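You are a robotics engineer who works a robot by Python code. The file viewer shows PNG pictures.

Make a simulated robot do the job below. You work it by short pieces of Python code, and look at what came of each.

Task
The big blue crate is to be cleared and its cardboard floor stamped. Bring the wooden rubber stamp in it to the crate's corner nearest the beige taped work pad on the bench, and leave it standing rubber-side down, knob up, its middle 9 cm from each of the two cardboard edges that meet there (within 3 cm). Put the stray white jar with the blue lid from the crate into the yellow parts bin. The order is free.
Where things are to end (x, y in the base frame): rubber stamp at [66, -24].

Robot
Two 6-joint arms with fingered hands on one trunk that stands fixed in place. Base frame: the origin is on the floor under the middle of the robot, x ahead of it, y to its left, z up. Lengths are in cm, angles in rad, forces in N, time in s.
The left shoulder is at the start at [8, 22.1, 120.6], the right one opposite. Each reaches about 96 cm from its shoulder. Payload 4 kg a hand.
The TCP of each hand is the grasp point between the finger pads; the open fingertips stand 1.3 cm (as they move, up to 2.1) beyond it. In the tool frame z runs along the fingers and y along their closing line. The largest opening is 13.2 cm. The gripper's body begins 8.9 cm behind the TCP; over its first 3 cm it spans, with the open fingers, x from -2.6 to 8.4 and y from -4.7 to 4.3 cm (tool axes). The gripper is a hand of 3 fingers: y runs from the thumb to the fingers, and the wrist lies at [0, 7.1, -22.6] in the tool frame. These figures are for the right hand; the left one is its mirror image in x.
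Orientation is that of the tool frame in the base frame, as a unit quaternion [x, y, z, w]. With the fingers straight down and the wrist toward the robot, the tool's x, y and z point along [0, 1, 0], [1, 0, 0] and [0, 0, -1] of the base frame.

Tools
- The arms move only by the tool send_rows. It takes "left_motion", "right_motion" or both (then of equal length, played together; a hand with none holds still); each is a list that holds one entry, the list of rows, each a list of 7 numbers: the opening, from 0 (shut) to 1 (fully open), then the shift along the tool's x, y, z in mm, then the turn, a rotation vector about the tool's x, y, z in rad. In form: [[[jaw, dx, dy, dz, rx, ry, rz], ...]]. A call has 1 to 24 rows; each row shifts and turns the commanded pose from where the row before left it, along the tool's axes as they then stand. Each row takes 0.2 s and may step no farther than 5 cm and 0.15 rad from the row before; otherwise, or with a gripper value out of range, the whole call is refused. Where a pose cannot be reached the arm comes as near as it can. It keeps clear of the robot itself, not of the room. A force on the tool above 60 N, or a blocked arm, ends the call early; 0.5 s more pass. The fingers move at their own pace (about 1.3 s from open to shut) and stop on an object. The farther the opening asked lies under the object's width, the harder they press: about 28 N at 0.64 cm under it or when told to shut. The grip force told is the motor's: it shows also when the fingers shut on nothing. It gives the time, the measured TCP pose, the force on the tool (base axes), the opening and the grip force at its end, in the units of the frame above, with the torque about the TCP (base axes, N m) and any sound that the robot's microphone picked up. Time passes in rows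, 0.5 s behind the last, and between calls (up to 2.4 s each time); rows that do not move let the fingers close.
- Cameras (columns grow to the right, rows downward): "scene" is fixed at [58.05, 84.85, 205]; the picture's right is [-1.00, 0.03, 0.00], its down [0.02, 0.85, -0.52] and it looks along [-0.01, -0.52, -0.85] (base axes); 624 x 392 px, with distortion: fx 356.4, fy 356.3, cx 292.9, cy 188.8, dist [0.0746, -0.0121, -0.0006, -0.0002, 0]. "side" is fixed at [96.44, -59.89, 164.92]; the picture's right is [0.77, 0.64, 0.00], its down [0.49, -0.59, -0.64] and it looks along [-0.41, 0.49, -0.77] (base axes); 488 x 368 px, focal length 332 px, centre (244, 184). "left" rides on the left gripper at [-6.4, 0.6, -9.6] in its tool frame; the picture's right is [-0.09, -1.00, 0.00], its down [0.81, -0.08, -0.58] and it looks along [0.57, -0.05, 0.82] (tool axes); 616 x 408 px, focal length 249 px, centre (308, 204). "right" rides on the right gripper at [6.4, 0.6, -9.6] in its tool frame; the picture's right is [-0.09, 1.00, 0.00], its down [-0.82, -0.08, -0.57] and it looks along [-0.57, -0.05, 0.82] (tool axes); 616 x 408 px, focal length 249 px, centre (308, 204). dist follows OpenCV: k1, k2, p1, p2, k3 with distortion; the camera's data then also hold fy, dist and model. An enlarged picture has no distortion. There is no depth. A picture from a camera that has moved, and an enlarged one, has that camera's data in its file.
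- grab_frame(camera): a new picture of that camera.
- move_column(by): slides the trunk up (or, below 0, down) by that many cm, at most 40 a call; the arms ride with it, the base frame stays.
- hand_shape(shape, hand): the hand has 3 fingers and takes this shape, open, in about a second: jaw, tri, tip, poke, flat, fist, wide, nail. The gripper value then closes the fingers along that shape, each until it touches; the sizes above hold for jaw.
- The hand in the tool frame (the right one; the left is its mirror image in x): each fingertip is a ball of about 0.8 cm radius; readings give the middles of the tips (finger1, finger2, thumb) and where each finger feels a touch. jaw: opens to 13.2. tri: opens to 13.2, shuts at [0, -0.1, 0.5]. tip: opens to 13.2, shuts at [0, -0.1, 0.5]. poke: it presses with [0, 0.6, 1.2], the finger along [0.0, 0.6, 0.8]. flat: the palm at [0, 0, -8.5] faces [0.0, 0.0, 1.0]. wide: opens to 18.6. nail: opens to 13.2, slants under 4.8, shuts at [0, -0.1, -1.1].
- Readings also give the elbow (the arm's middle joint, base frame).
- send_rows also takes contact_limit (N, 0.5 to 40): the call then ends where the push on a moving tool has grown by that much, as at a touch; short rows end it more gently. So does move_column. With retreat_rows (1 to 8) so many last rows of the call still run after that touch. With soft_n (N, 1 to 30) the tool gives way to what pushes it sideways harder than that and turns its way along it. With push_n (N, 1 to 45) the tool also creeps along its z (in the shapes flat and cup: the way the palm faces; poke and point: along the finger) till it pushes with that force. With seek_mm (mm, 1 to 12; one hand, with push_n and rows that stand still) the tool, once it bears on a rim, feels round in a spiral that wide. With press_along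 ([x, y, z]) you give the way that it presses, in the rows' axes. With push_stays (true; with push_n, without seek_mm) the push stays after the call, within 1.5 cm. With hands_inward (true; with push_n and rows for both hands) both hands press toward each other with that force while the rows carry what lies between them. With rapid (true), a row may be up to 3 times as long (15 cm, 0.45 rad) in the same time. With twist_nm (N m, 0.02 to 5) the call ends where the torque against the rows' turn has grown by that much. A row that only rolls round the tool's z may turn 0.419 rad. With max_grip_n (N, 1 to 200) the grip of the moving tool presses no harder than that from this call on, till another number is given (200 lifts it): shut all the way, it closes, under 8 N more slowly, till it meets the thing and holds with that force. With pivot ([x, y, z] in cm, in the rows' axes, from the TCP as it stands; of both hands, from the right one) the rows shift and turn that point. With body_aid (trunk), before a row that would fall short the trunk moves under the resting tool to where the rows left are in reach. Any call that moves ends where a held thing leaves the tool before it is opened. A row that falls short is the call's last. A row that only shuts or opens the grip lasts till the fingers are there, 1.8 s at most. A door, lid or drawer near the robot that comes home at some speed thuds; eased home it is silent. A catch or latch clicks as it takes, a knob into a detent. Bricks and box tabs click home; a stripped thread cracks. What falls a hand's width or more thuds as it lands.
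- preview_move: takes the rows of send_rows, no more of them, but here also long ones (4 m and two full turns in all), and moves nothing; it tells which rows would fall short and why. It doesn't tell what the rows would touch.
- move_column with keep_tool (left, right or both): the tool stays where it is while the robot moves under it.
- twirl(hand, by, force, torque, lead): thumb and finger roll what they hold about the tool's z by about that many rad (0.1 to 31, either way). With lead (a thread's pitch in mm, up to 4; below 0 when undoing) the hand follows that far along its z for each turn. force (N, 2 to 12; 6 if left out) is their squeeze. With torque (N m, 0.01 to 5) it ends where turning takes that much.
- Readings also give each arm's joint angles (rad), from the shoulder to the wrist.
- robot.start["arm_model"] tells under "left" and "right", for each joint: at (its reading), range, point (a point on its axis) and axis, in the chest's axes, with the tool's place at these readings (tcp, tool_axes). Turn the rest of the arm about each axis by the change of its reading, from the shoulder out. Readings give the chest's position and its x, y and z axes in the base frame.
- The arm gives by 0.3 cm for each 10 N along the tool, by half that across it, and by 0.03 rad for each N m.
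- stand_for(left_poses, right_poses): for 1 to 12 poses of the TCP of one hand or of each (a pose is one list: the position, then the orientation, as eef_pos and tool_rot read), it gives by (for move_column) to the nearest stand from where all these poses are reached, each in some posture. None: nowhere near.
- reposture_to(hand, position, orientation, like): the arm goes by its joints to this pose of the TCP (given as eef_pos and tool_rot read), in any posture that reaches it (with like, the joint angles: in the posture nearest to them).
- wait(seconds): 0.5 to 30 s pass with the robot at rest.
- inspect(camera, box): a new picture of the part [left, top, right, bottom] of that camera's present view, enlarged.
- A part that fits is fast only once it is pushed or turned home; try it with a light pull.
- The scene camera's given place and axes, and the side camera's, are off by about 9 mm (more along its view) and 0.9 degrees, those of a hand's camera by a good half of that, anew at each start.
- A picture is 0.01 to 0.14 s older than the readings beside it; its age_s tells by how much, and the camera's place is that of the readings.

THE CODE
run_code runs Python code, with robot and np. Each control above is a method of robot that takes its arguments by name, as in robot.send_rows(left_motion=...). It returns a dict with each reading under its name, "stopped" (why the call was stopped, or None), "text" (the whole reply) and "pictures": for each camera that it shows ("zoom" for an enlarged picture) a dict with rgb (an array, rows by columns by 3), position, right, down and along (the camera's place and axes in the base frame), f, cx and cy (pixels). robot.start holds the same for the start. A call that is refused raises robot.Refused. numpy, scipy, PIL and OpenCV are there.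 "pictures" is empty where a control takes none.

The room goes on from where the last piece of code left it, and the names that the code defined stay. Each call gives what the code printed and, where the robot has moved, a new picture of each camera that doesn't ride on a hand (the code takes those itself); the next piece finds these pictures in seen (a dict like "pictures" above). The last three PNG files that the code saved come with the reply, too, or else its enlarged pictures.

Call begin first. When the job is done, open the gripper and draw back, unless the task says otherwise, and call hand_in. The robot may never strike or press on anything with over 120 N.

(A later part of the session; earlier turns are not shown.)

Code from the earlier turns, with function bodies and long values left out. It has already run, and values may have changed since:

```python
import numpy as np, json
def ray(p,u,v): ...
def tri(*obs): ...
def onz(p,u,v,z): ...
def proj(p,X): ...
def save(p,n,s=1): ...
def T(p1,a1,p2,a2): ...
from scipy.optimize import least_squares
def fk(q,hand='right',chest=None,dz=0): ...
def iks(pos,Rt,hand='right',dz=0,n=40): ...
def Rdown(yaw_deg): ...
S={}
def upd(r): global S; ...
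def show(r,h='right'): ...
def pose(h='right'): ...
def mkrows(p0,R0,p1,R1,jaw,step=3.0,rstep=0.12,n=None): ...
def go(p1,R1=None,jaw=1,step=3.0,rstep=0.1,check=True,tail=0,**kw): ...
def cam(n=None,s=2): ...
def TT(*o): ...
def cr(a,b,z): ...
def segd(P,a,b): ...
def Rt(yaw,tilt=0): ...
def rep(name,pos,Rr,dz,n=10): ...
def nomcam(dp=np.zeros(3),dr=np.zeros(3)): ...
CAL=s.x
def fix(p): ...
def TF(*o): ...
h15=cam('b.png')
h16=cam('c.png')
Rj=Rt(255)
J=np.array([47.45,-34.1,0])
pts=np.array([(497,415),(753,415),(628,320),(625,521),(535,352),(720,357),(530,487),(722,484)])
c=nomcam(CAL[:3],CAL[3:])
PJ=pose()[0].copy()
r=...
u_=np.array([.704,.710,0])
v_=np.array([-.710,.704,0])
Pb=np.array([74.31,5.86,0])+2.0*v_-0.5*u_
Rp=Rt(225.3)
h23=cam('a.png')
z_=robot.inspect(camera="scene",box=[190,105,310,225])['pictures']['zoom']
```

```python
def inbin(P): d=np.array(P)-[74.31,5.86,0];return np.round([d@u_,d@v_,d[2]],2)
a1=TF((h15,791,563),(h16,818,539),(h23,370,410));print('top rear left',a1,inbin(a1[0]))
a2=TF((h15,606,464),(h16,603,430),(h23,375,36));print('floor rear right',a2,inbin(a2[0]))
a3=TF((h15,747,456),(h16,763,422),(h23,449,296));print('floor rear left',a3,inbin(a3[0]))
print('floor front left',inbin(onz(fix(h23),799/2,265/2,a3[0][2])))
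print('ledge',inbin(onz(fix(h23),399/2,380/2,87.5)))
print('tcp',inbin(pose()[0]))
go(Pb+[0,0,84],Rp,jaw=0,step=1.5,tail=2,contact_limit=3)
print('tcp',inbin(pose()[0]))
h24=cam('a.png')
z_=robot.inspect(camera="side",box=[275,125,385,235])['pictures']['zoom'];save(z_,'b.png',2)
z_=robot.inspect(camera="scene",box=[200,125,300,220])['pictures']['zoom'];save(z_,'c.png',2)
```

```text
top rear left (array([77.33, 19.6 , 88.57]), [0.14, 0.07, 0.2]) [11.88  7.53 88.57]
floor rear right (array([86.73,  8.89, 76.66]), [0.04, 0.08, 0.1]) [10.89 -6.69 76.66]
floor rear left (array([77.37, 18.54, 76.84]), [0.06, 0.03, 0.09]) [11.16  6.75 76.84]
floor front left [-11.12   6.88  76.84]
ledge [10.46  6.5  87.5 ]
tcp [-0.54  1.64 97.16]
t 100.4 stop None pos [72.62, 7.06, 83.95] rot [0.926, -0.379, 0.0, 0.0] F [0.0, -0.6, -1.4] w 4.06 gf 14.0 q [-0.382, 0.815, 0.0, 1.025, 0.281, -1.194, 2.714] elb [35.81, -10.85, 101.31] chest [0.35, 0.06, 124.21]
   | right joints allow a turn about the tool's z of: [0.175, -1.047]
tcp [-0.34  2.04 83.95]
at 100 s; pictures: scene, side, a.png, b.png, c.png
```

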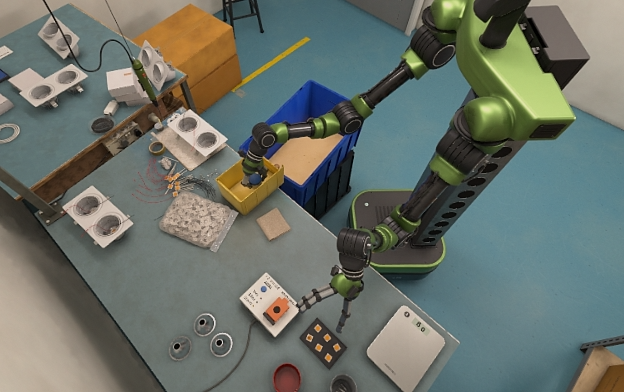

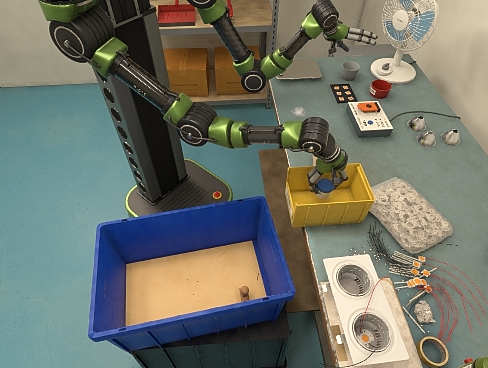

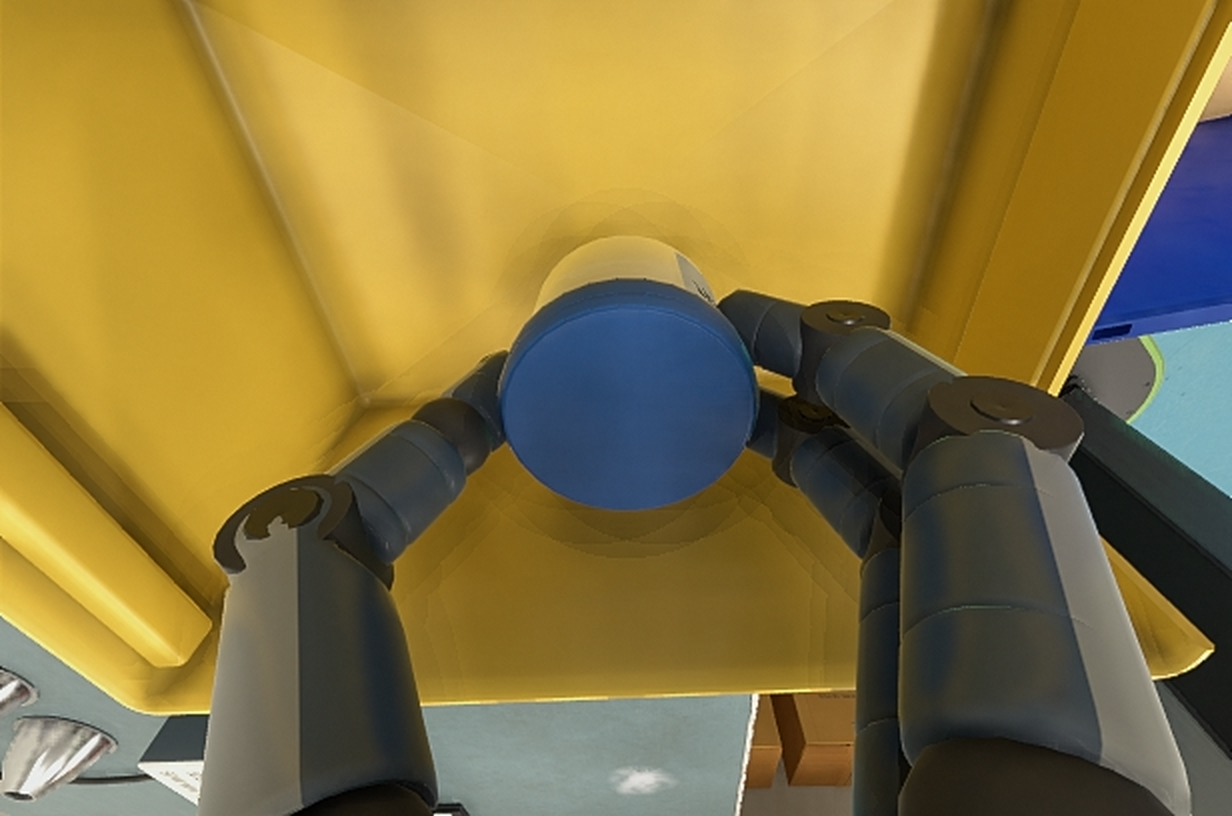

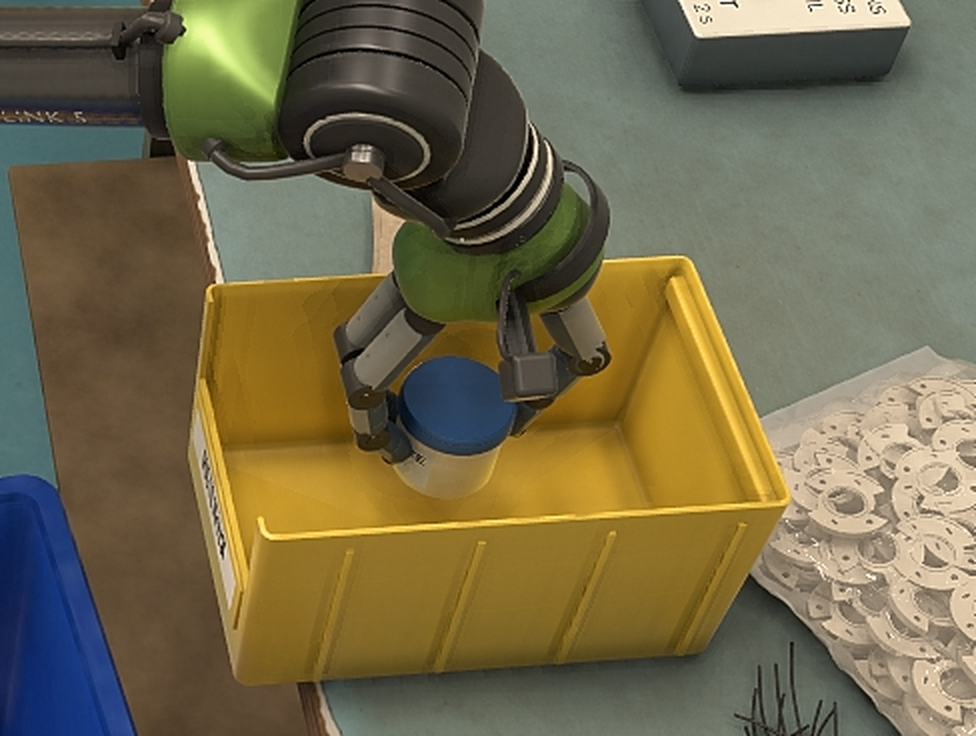

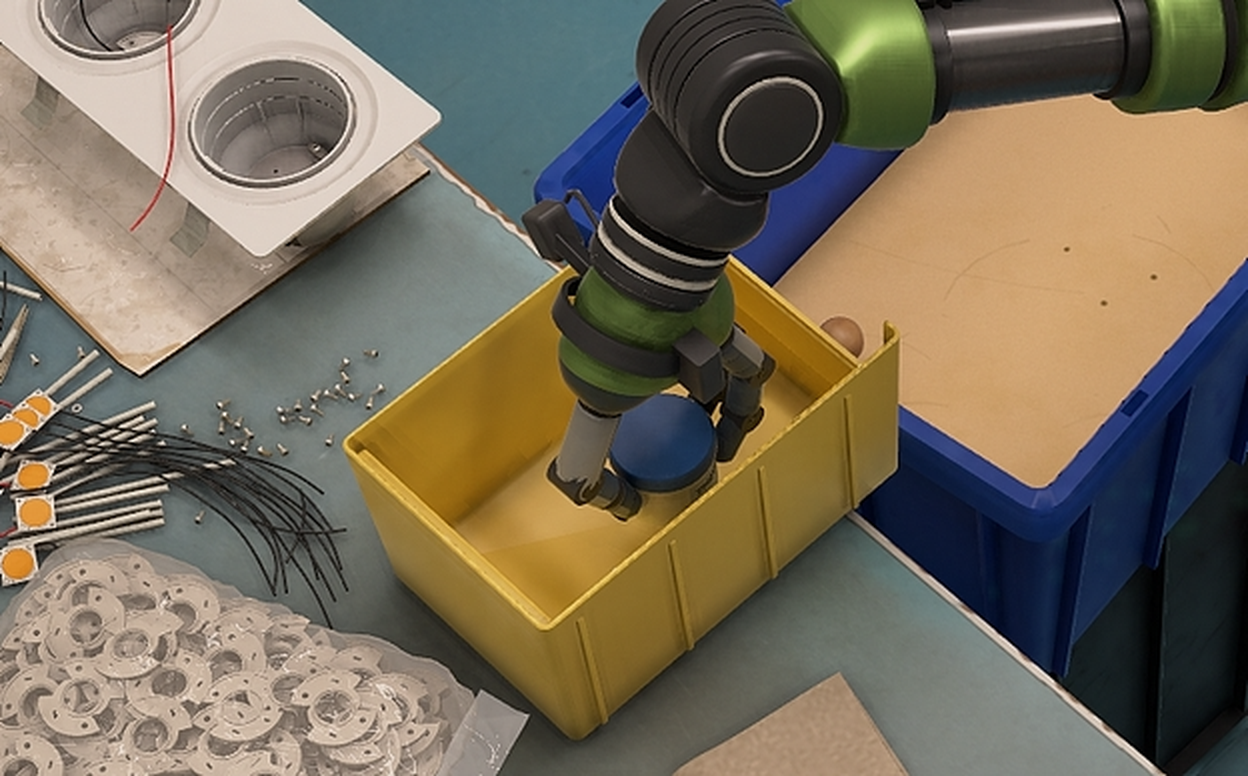

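```python
go(Pb+[0,0,81.2],Rp,jaw=0,step=0.6,contact_limit=3,tail=1)
r=go(Pb+[0,0,78.6],Rp,jaw=0,step=0.15,contact_limit=2.5)
r=robot.wait(seconds=1);show(r);print(r.get('right_mean force'),r['right_torque'])
h25=cam('a.png')
z_=robot.inspect(camera="side",box=[275,125,385,235])['pictures']['zoom'];save(z_,'b.png',2)
z_=robot.inspect(camera="scene",box=[200,125,300,220])['pictures']['zoom'];save(z_,'c.png',2)
```

```text
t 102.0 stop None pos [72.36, 6.84, 81.15] rot [0.926, -0.379, 0.0, 0.0] F [0.4, 0.0, -0.8] w 4.06 gf 13.9 q [-0.382, 0.796, 0.0, 0.979, 0.29, -1.134, 2.695] elb [35.43, -11.23, 100.79] chest [0.35, 0.05, 124.21]
   | right joints allow a turn about the tool's z of: [0.175, -0.873]
t 105.9 stop stopped in row 17 (right hand): the force on the tool changed by as much as was asked; the commanded pose now lies on the row's line, as far along as the tool got pos [72.53, 7.05, 79.24] rot [0.926, -0.379, 0.0, 0.0] F [-1.4, 0.5, 0.4] w 4.06 gf 13.9 q [-0.384, 0.801, 0.0, 0.916, 0.297, -1.077, 2.677] elb [35.4, -11.17, 100.85] chest [0.33, 0.06, 124.2]
   | right joints allow a turn about the tool's z of: [0.175, -0.873]
   | stopped in row 17 (right hand): the force on the tool changed by as much as was asked; the commanded pose now lies on the row's line, as far along as the tool got
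t 106.9 stop None pos [72.53, 7.05, 79.24] rot [0.926, -0.379, 0.0, 0.0] F [0.3, 1.2, 0.2] w 4.06 gf 14.5 q [-0.384, 0.801, 0.0, 0.916, 0.297, -1.077, 2.677] elb [35.21, -11.06, 100.57] chest [0.33, 0.06, 124.21]
[-0.07, 0.04, 0.41] [0.0, 0.05, 0.01]
at 107 s; pictures: scene, side, a.png, b.png, c.png
```

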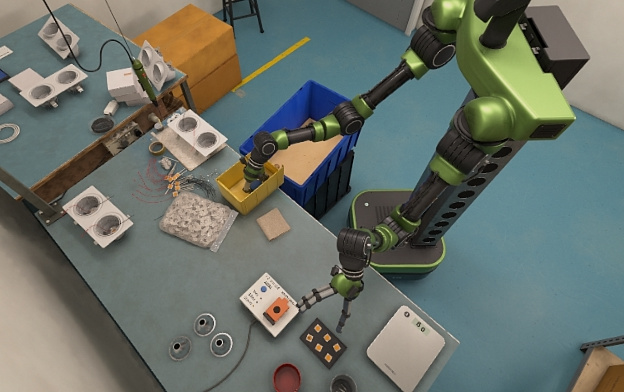

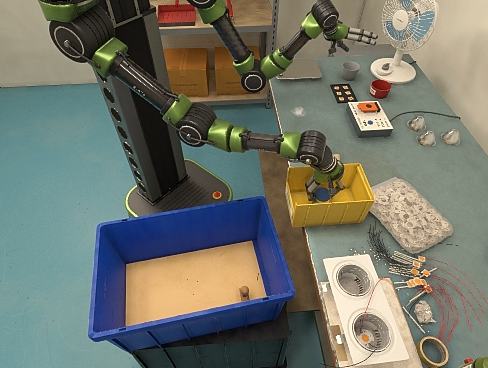

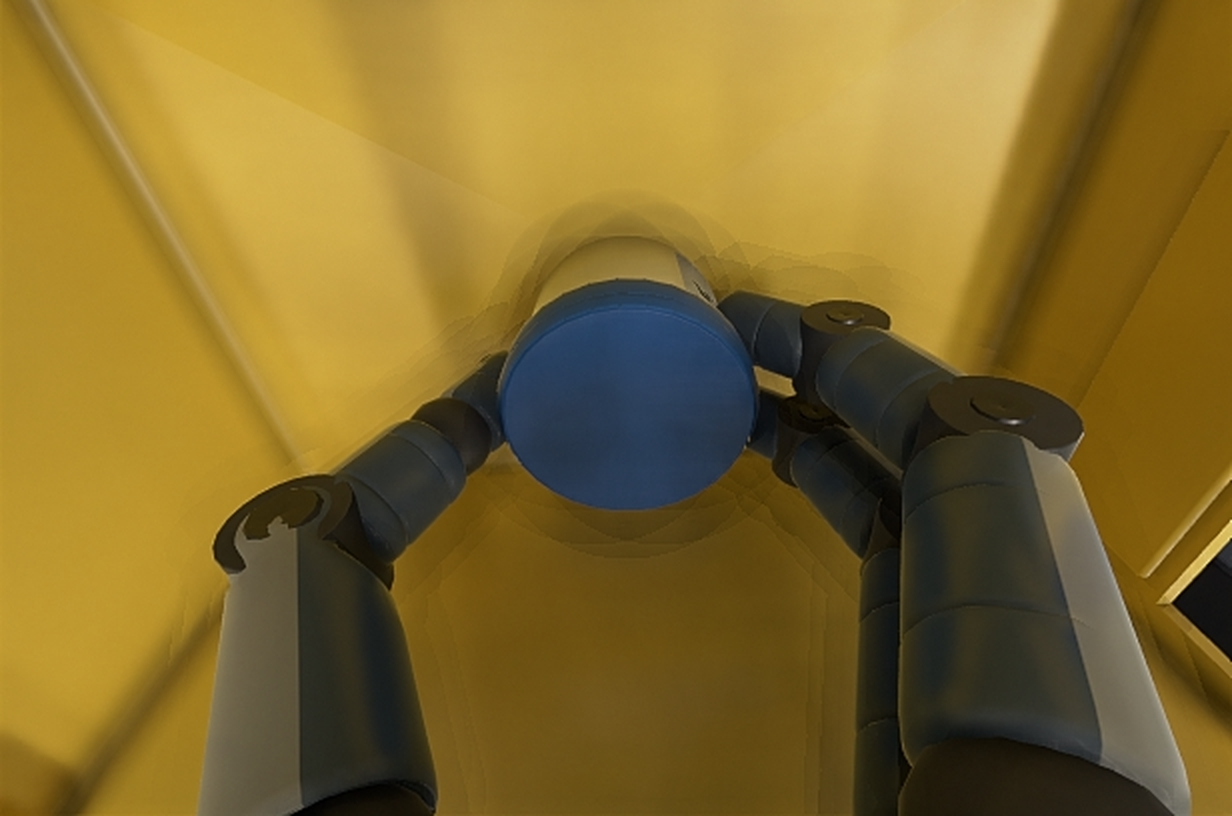

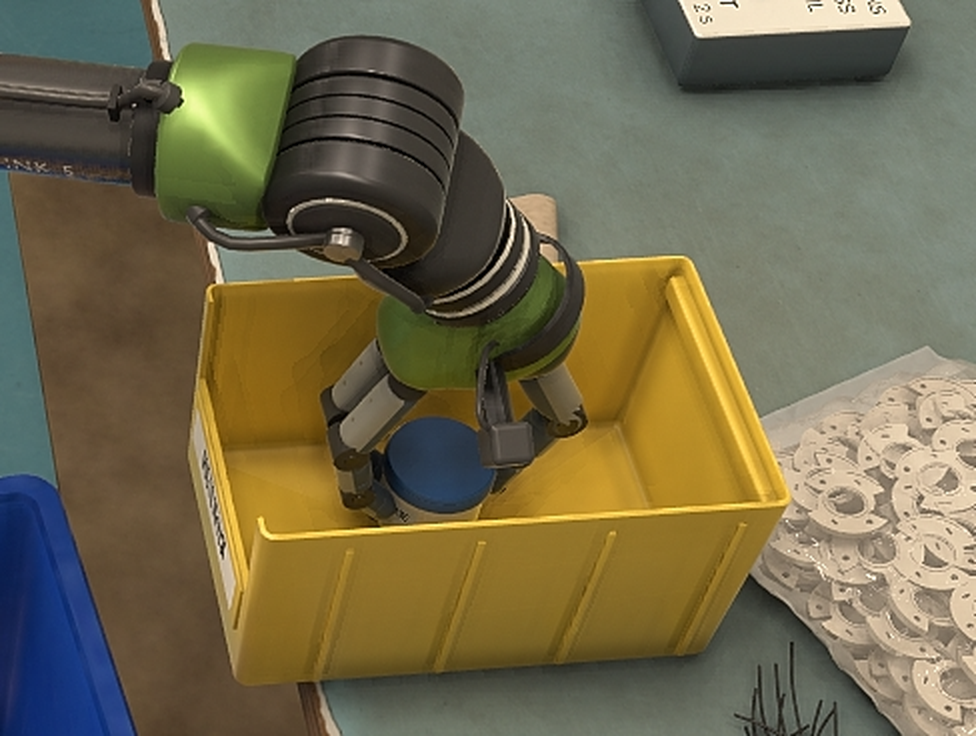

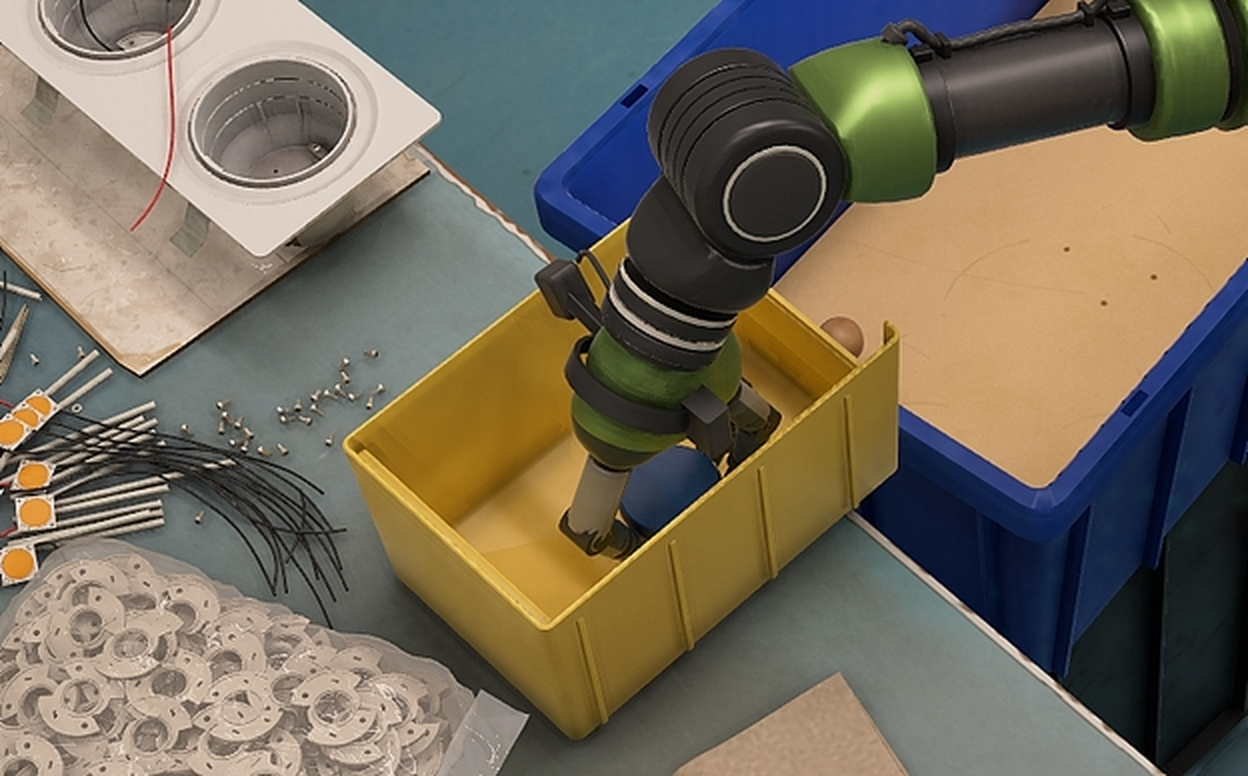

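```python
r=robot.send_rows(right_motion=[[[j,0,0,0,0,0,0] for j in (0.3,0.35,0.4,0.46,0.52,0.58,0.58,0.58)]]);show(r);print(r['right_fingertips'],r.get('right_touch'))
if not r.get('right_touch') and r['right_grip_width']>7:
    p=pose()[0]
    go([p[0],p[1],85],Rp,jaw=0.58,step=1,contact_limit=4)
    go([p[0],p[1],99],Rp,jaw=0.58,step=2,tail=2)
h26=cam('a.png')
z_=robot.inspect(camera="side",box=[275,125,385,235])['pictures']['zoom'];save(z_,'b.png',2)
```

```text
t 109.8 stop None pos [72.54, 7.05, 79.23] rot [0.926, -0.379, 0.0, 0.0] F [-0.3, 0.0, -0.3] w 7.63 gf 0.1 q [-0.384, 0.799, 0.0, 0.916, 0.297, -1.077, 2.677] elb [35.21, -11.06, 100.57] chest [0.33, 0.06, 124.21]
   | right joints allow a turn about the tool's z of: [0.175, -0.873]
[[1.24, 4.62, 0.56], [-1.3, 4.62, 0.45], [-0.05, -4.67, 0.41]] None
t 112.6 stop None pos [72.5, 7.0, 84.99] rot [0.924, -0.383, -0.001, 0.0] F [0.0, 0.3, 0.1] w 7.63 gf 0.0 q [-0.386, 0.82, 0.0, 1.045, 0.271, -1.216, 2.733] elb [35.56, -10.88, 101.42] chest [0.33, 0.06, 124.21]
   | right joints allow a turn about the tool's z of: [0.175, -1.047]
t 114.8 stop None pos [72.49, 7.04, 98.97] rot [0.926, -0.379, -0.001, -0.001] F [0.0, 0.7, 0.3] w 7.63 gf 0.0 q [-0.382, 0.974, 0.0, 1.175, 0.26, -1.491, 2.8] elb [38.85, -9.87, 106.34] chest [0.34, 0.06, 124.21]
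   | right joints allow a turn about the tool's z of: [0.175, -1.222]
at 115 s; pictures: scene, side, a.png, b.png
```

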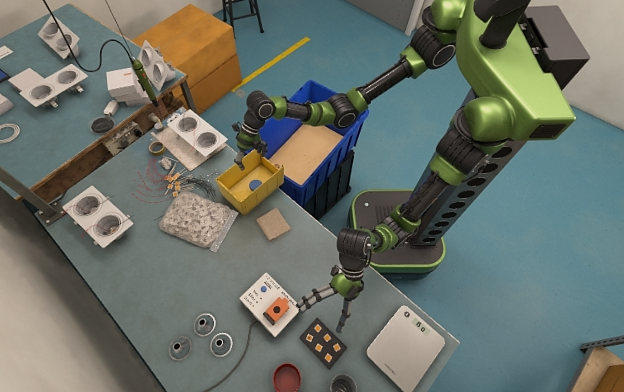

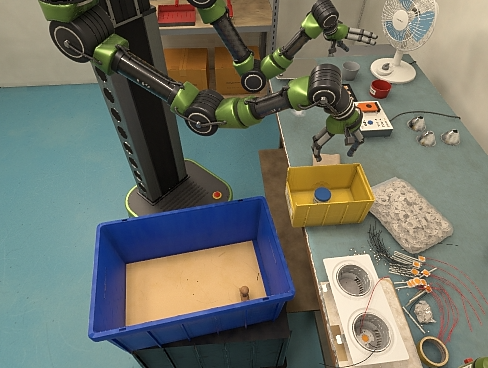

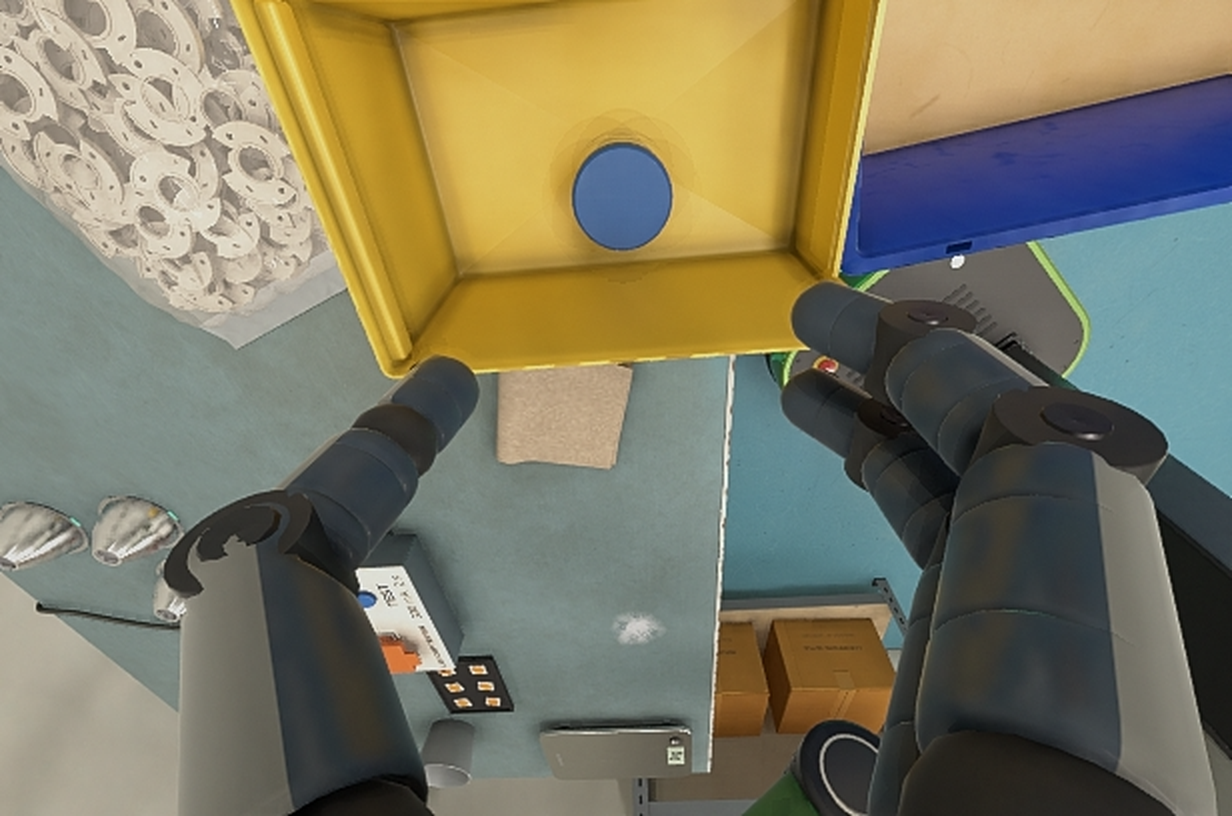

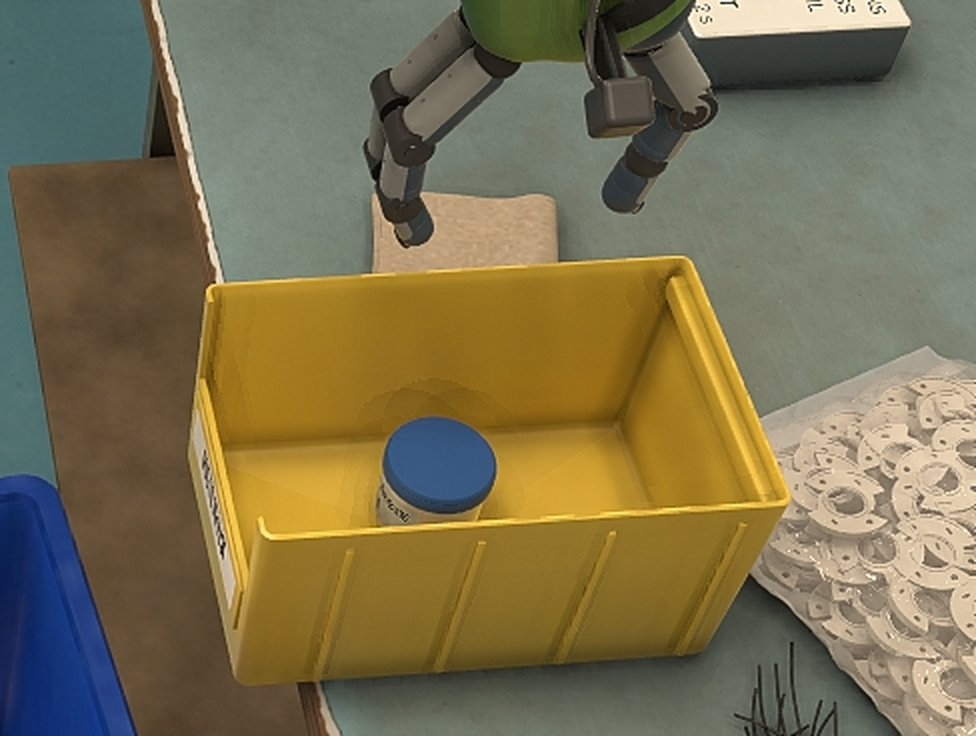

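```python
go([66,-20,97],Rt(228),jaw=1,step=3)
go([66,-29,90],Rt(228),jaw=1,step=3,tail=2)
h27=cam('a.png')
zz=robot.inspect(camera="right",box=[150,0,450,200])['pictures']['zoom'];save(zz,'b.png',2)
z_=robot.inspect(camera="side",box=[205,255,295,323])['pictures']['zoom'];save(z_,'c.png',2)
```

```text
t 117.4 stop None pos [66.02, -20.03, 97.08] rot [0.933, -0.36, 0.003, 0.001] F [0.2, 0.0, 0.2] w 13.04 gf 0.0 q [0.059, 0.682, 0.0, 1.7, 0.545, -1.847, 2.543] elb [34.52, -23.59, 97.6] chest [0.25, 0.08, 124.14]
   | right joints allow a turn about the tool's z of: [0.524, -0.349]
t 118.8 stop None pos [66.06, -29.08, 89.88] rot [0.933, -0.359, -0.001, -0.002] F [0.3, -0.6, 0.3] w 13.04 gf 0.1 q [0.229, 0.604, 0.0, 1.597, 0.616, -1.768, 2.339] elb [31.69, -27.55, 95.63] chest [0.24, 0.05, 124.14]
   | right joints allow a turn about the tool's z of: [0.698, -0.524]
at 119 s; pictures: scene, side, a.png, b.png, c.png
```

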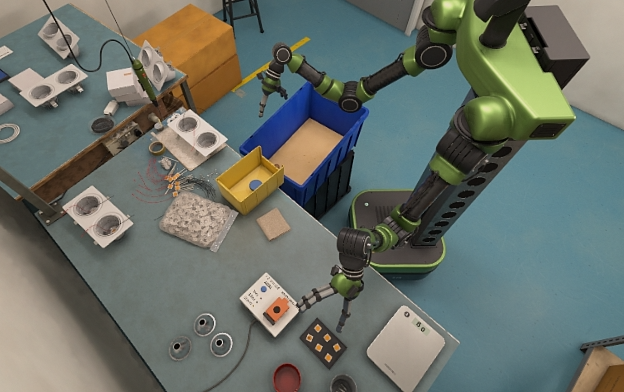

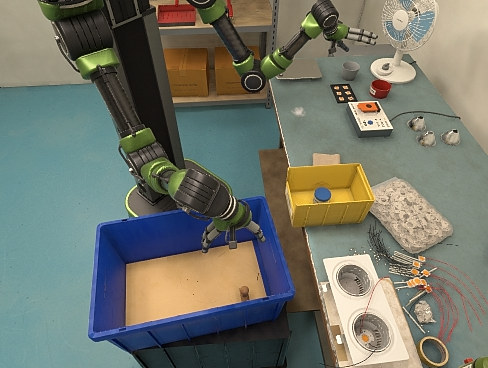

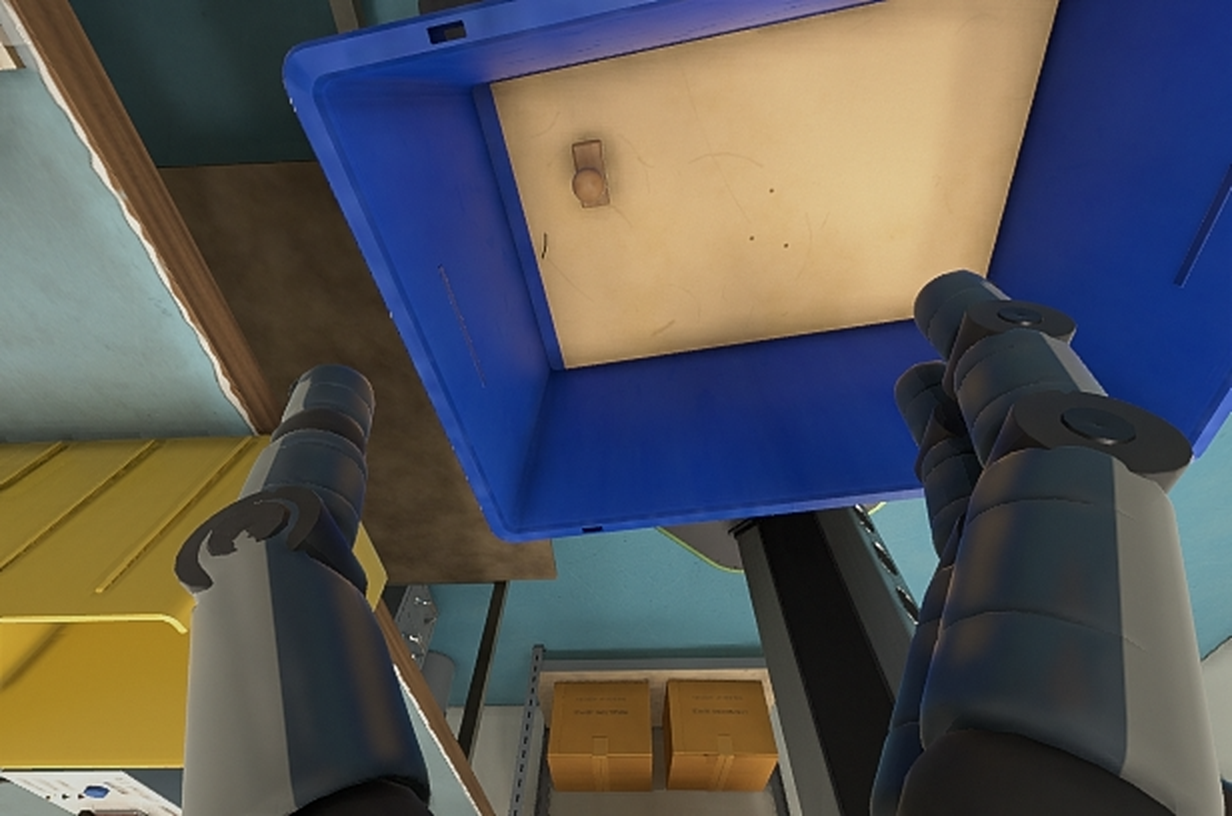

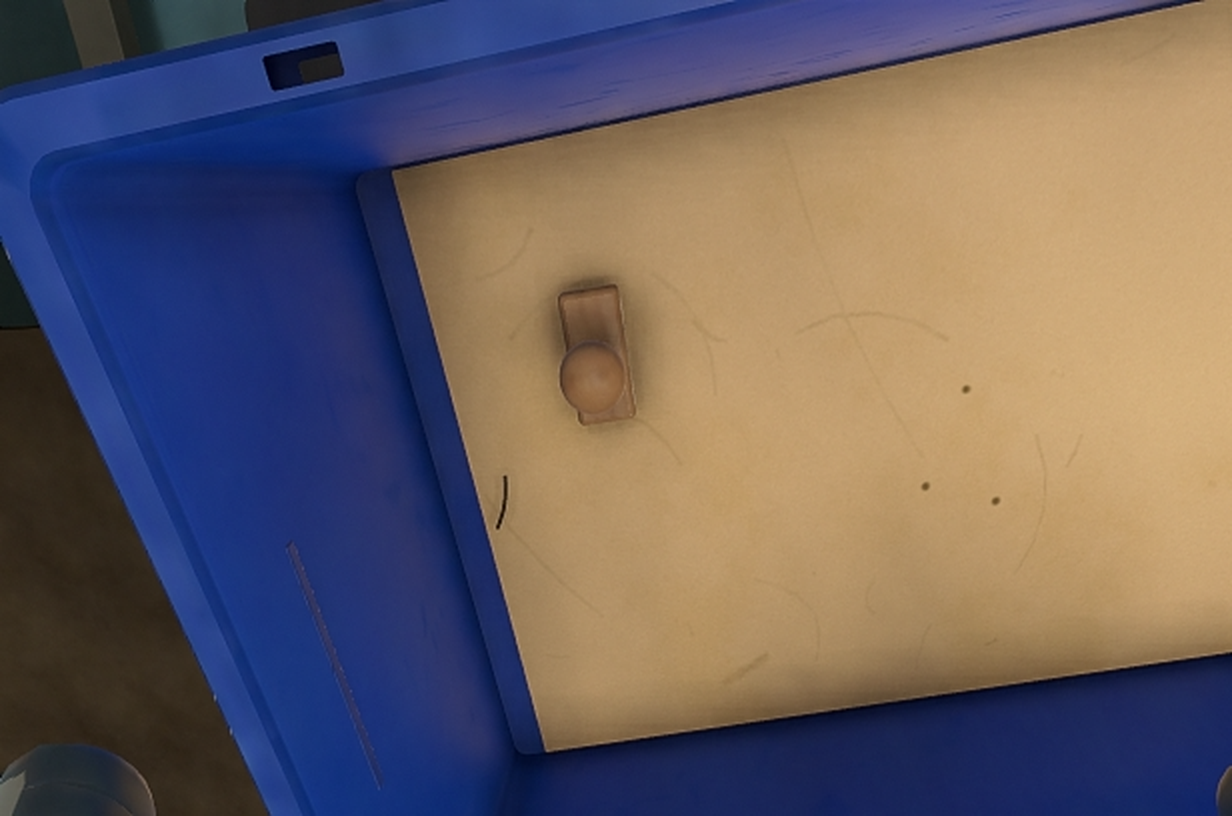

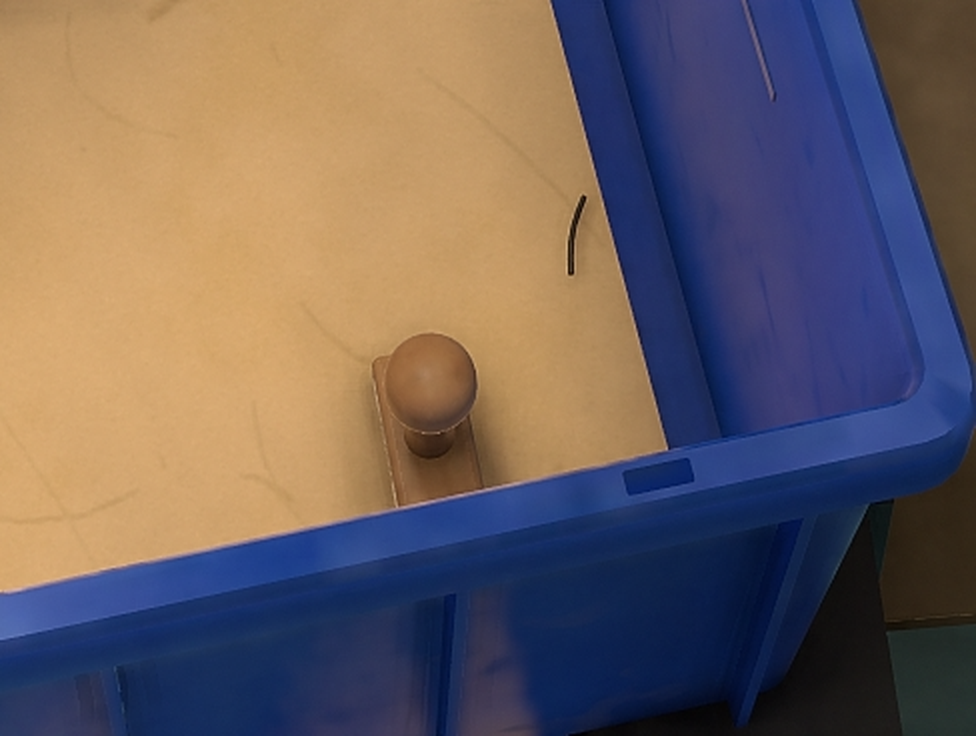

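```python
f=fix(zz);zf=42.7
Cc=onz(f,392/2,171/2,zf);Cn=onz(f,546/2,751/2,zf);Cl=onz(f,1200/2,2/2,zf)
mid=np.mean([onz(f,u/2,v/2,zf+1.6) for u,v in [(558,295),(618,285),(635,416),(581,425)]],0)
def dl(P,a,b): d=(b-a)[:2];d/=np.linalg.norm(d);w=(P-a)[:2];return abs(d[0]*w[1]-d[1]*w[0])
print('corner',Cc,'stamp',mid,'from short edge',dl(mid,Cc,Cn),'from long edge',dl(mid,Cc,Cl))
show(robot.move_column(by=12))
```

```text
corner [ 77.97 -23.48  42.7 ] stamp [ 65.58 -24.21  44.3 ] from short edge 8.160686728628791 from long edge 9.350129353625777
t 120.9 stop None pos [65.94, -28.94, 101.85] rot [0.933, -0.359, -0.001, -0.002] F [0.1, 0.5, 0.2] w 13.04 gf 0.1 q [0.229, 0.604, 0.0, 1.599, 0.614, -1.77, 2.339] elb [31.8, -27.77, 107.47] chest [0.39, -0.02, 136.27]
at 121 s; pictures: scene, side
```

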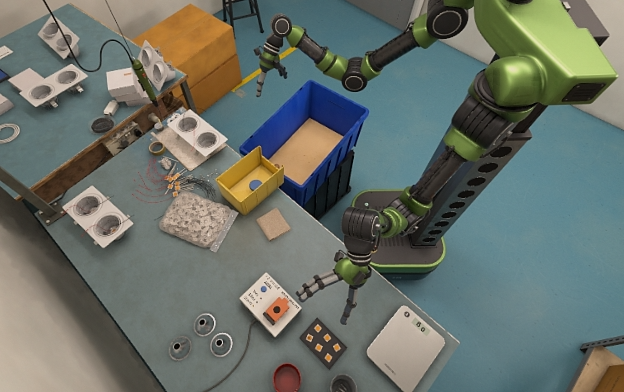

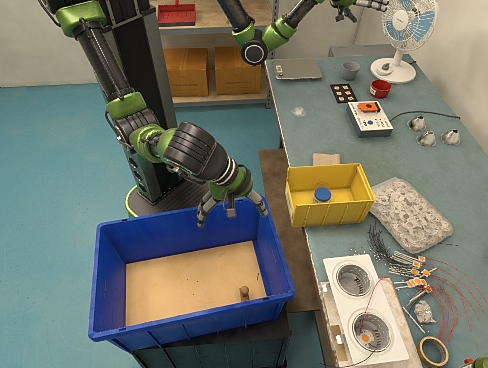

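Request:
hand_in()

```text
Handed in.
```

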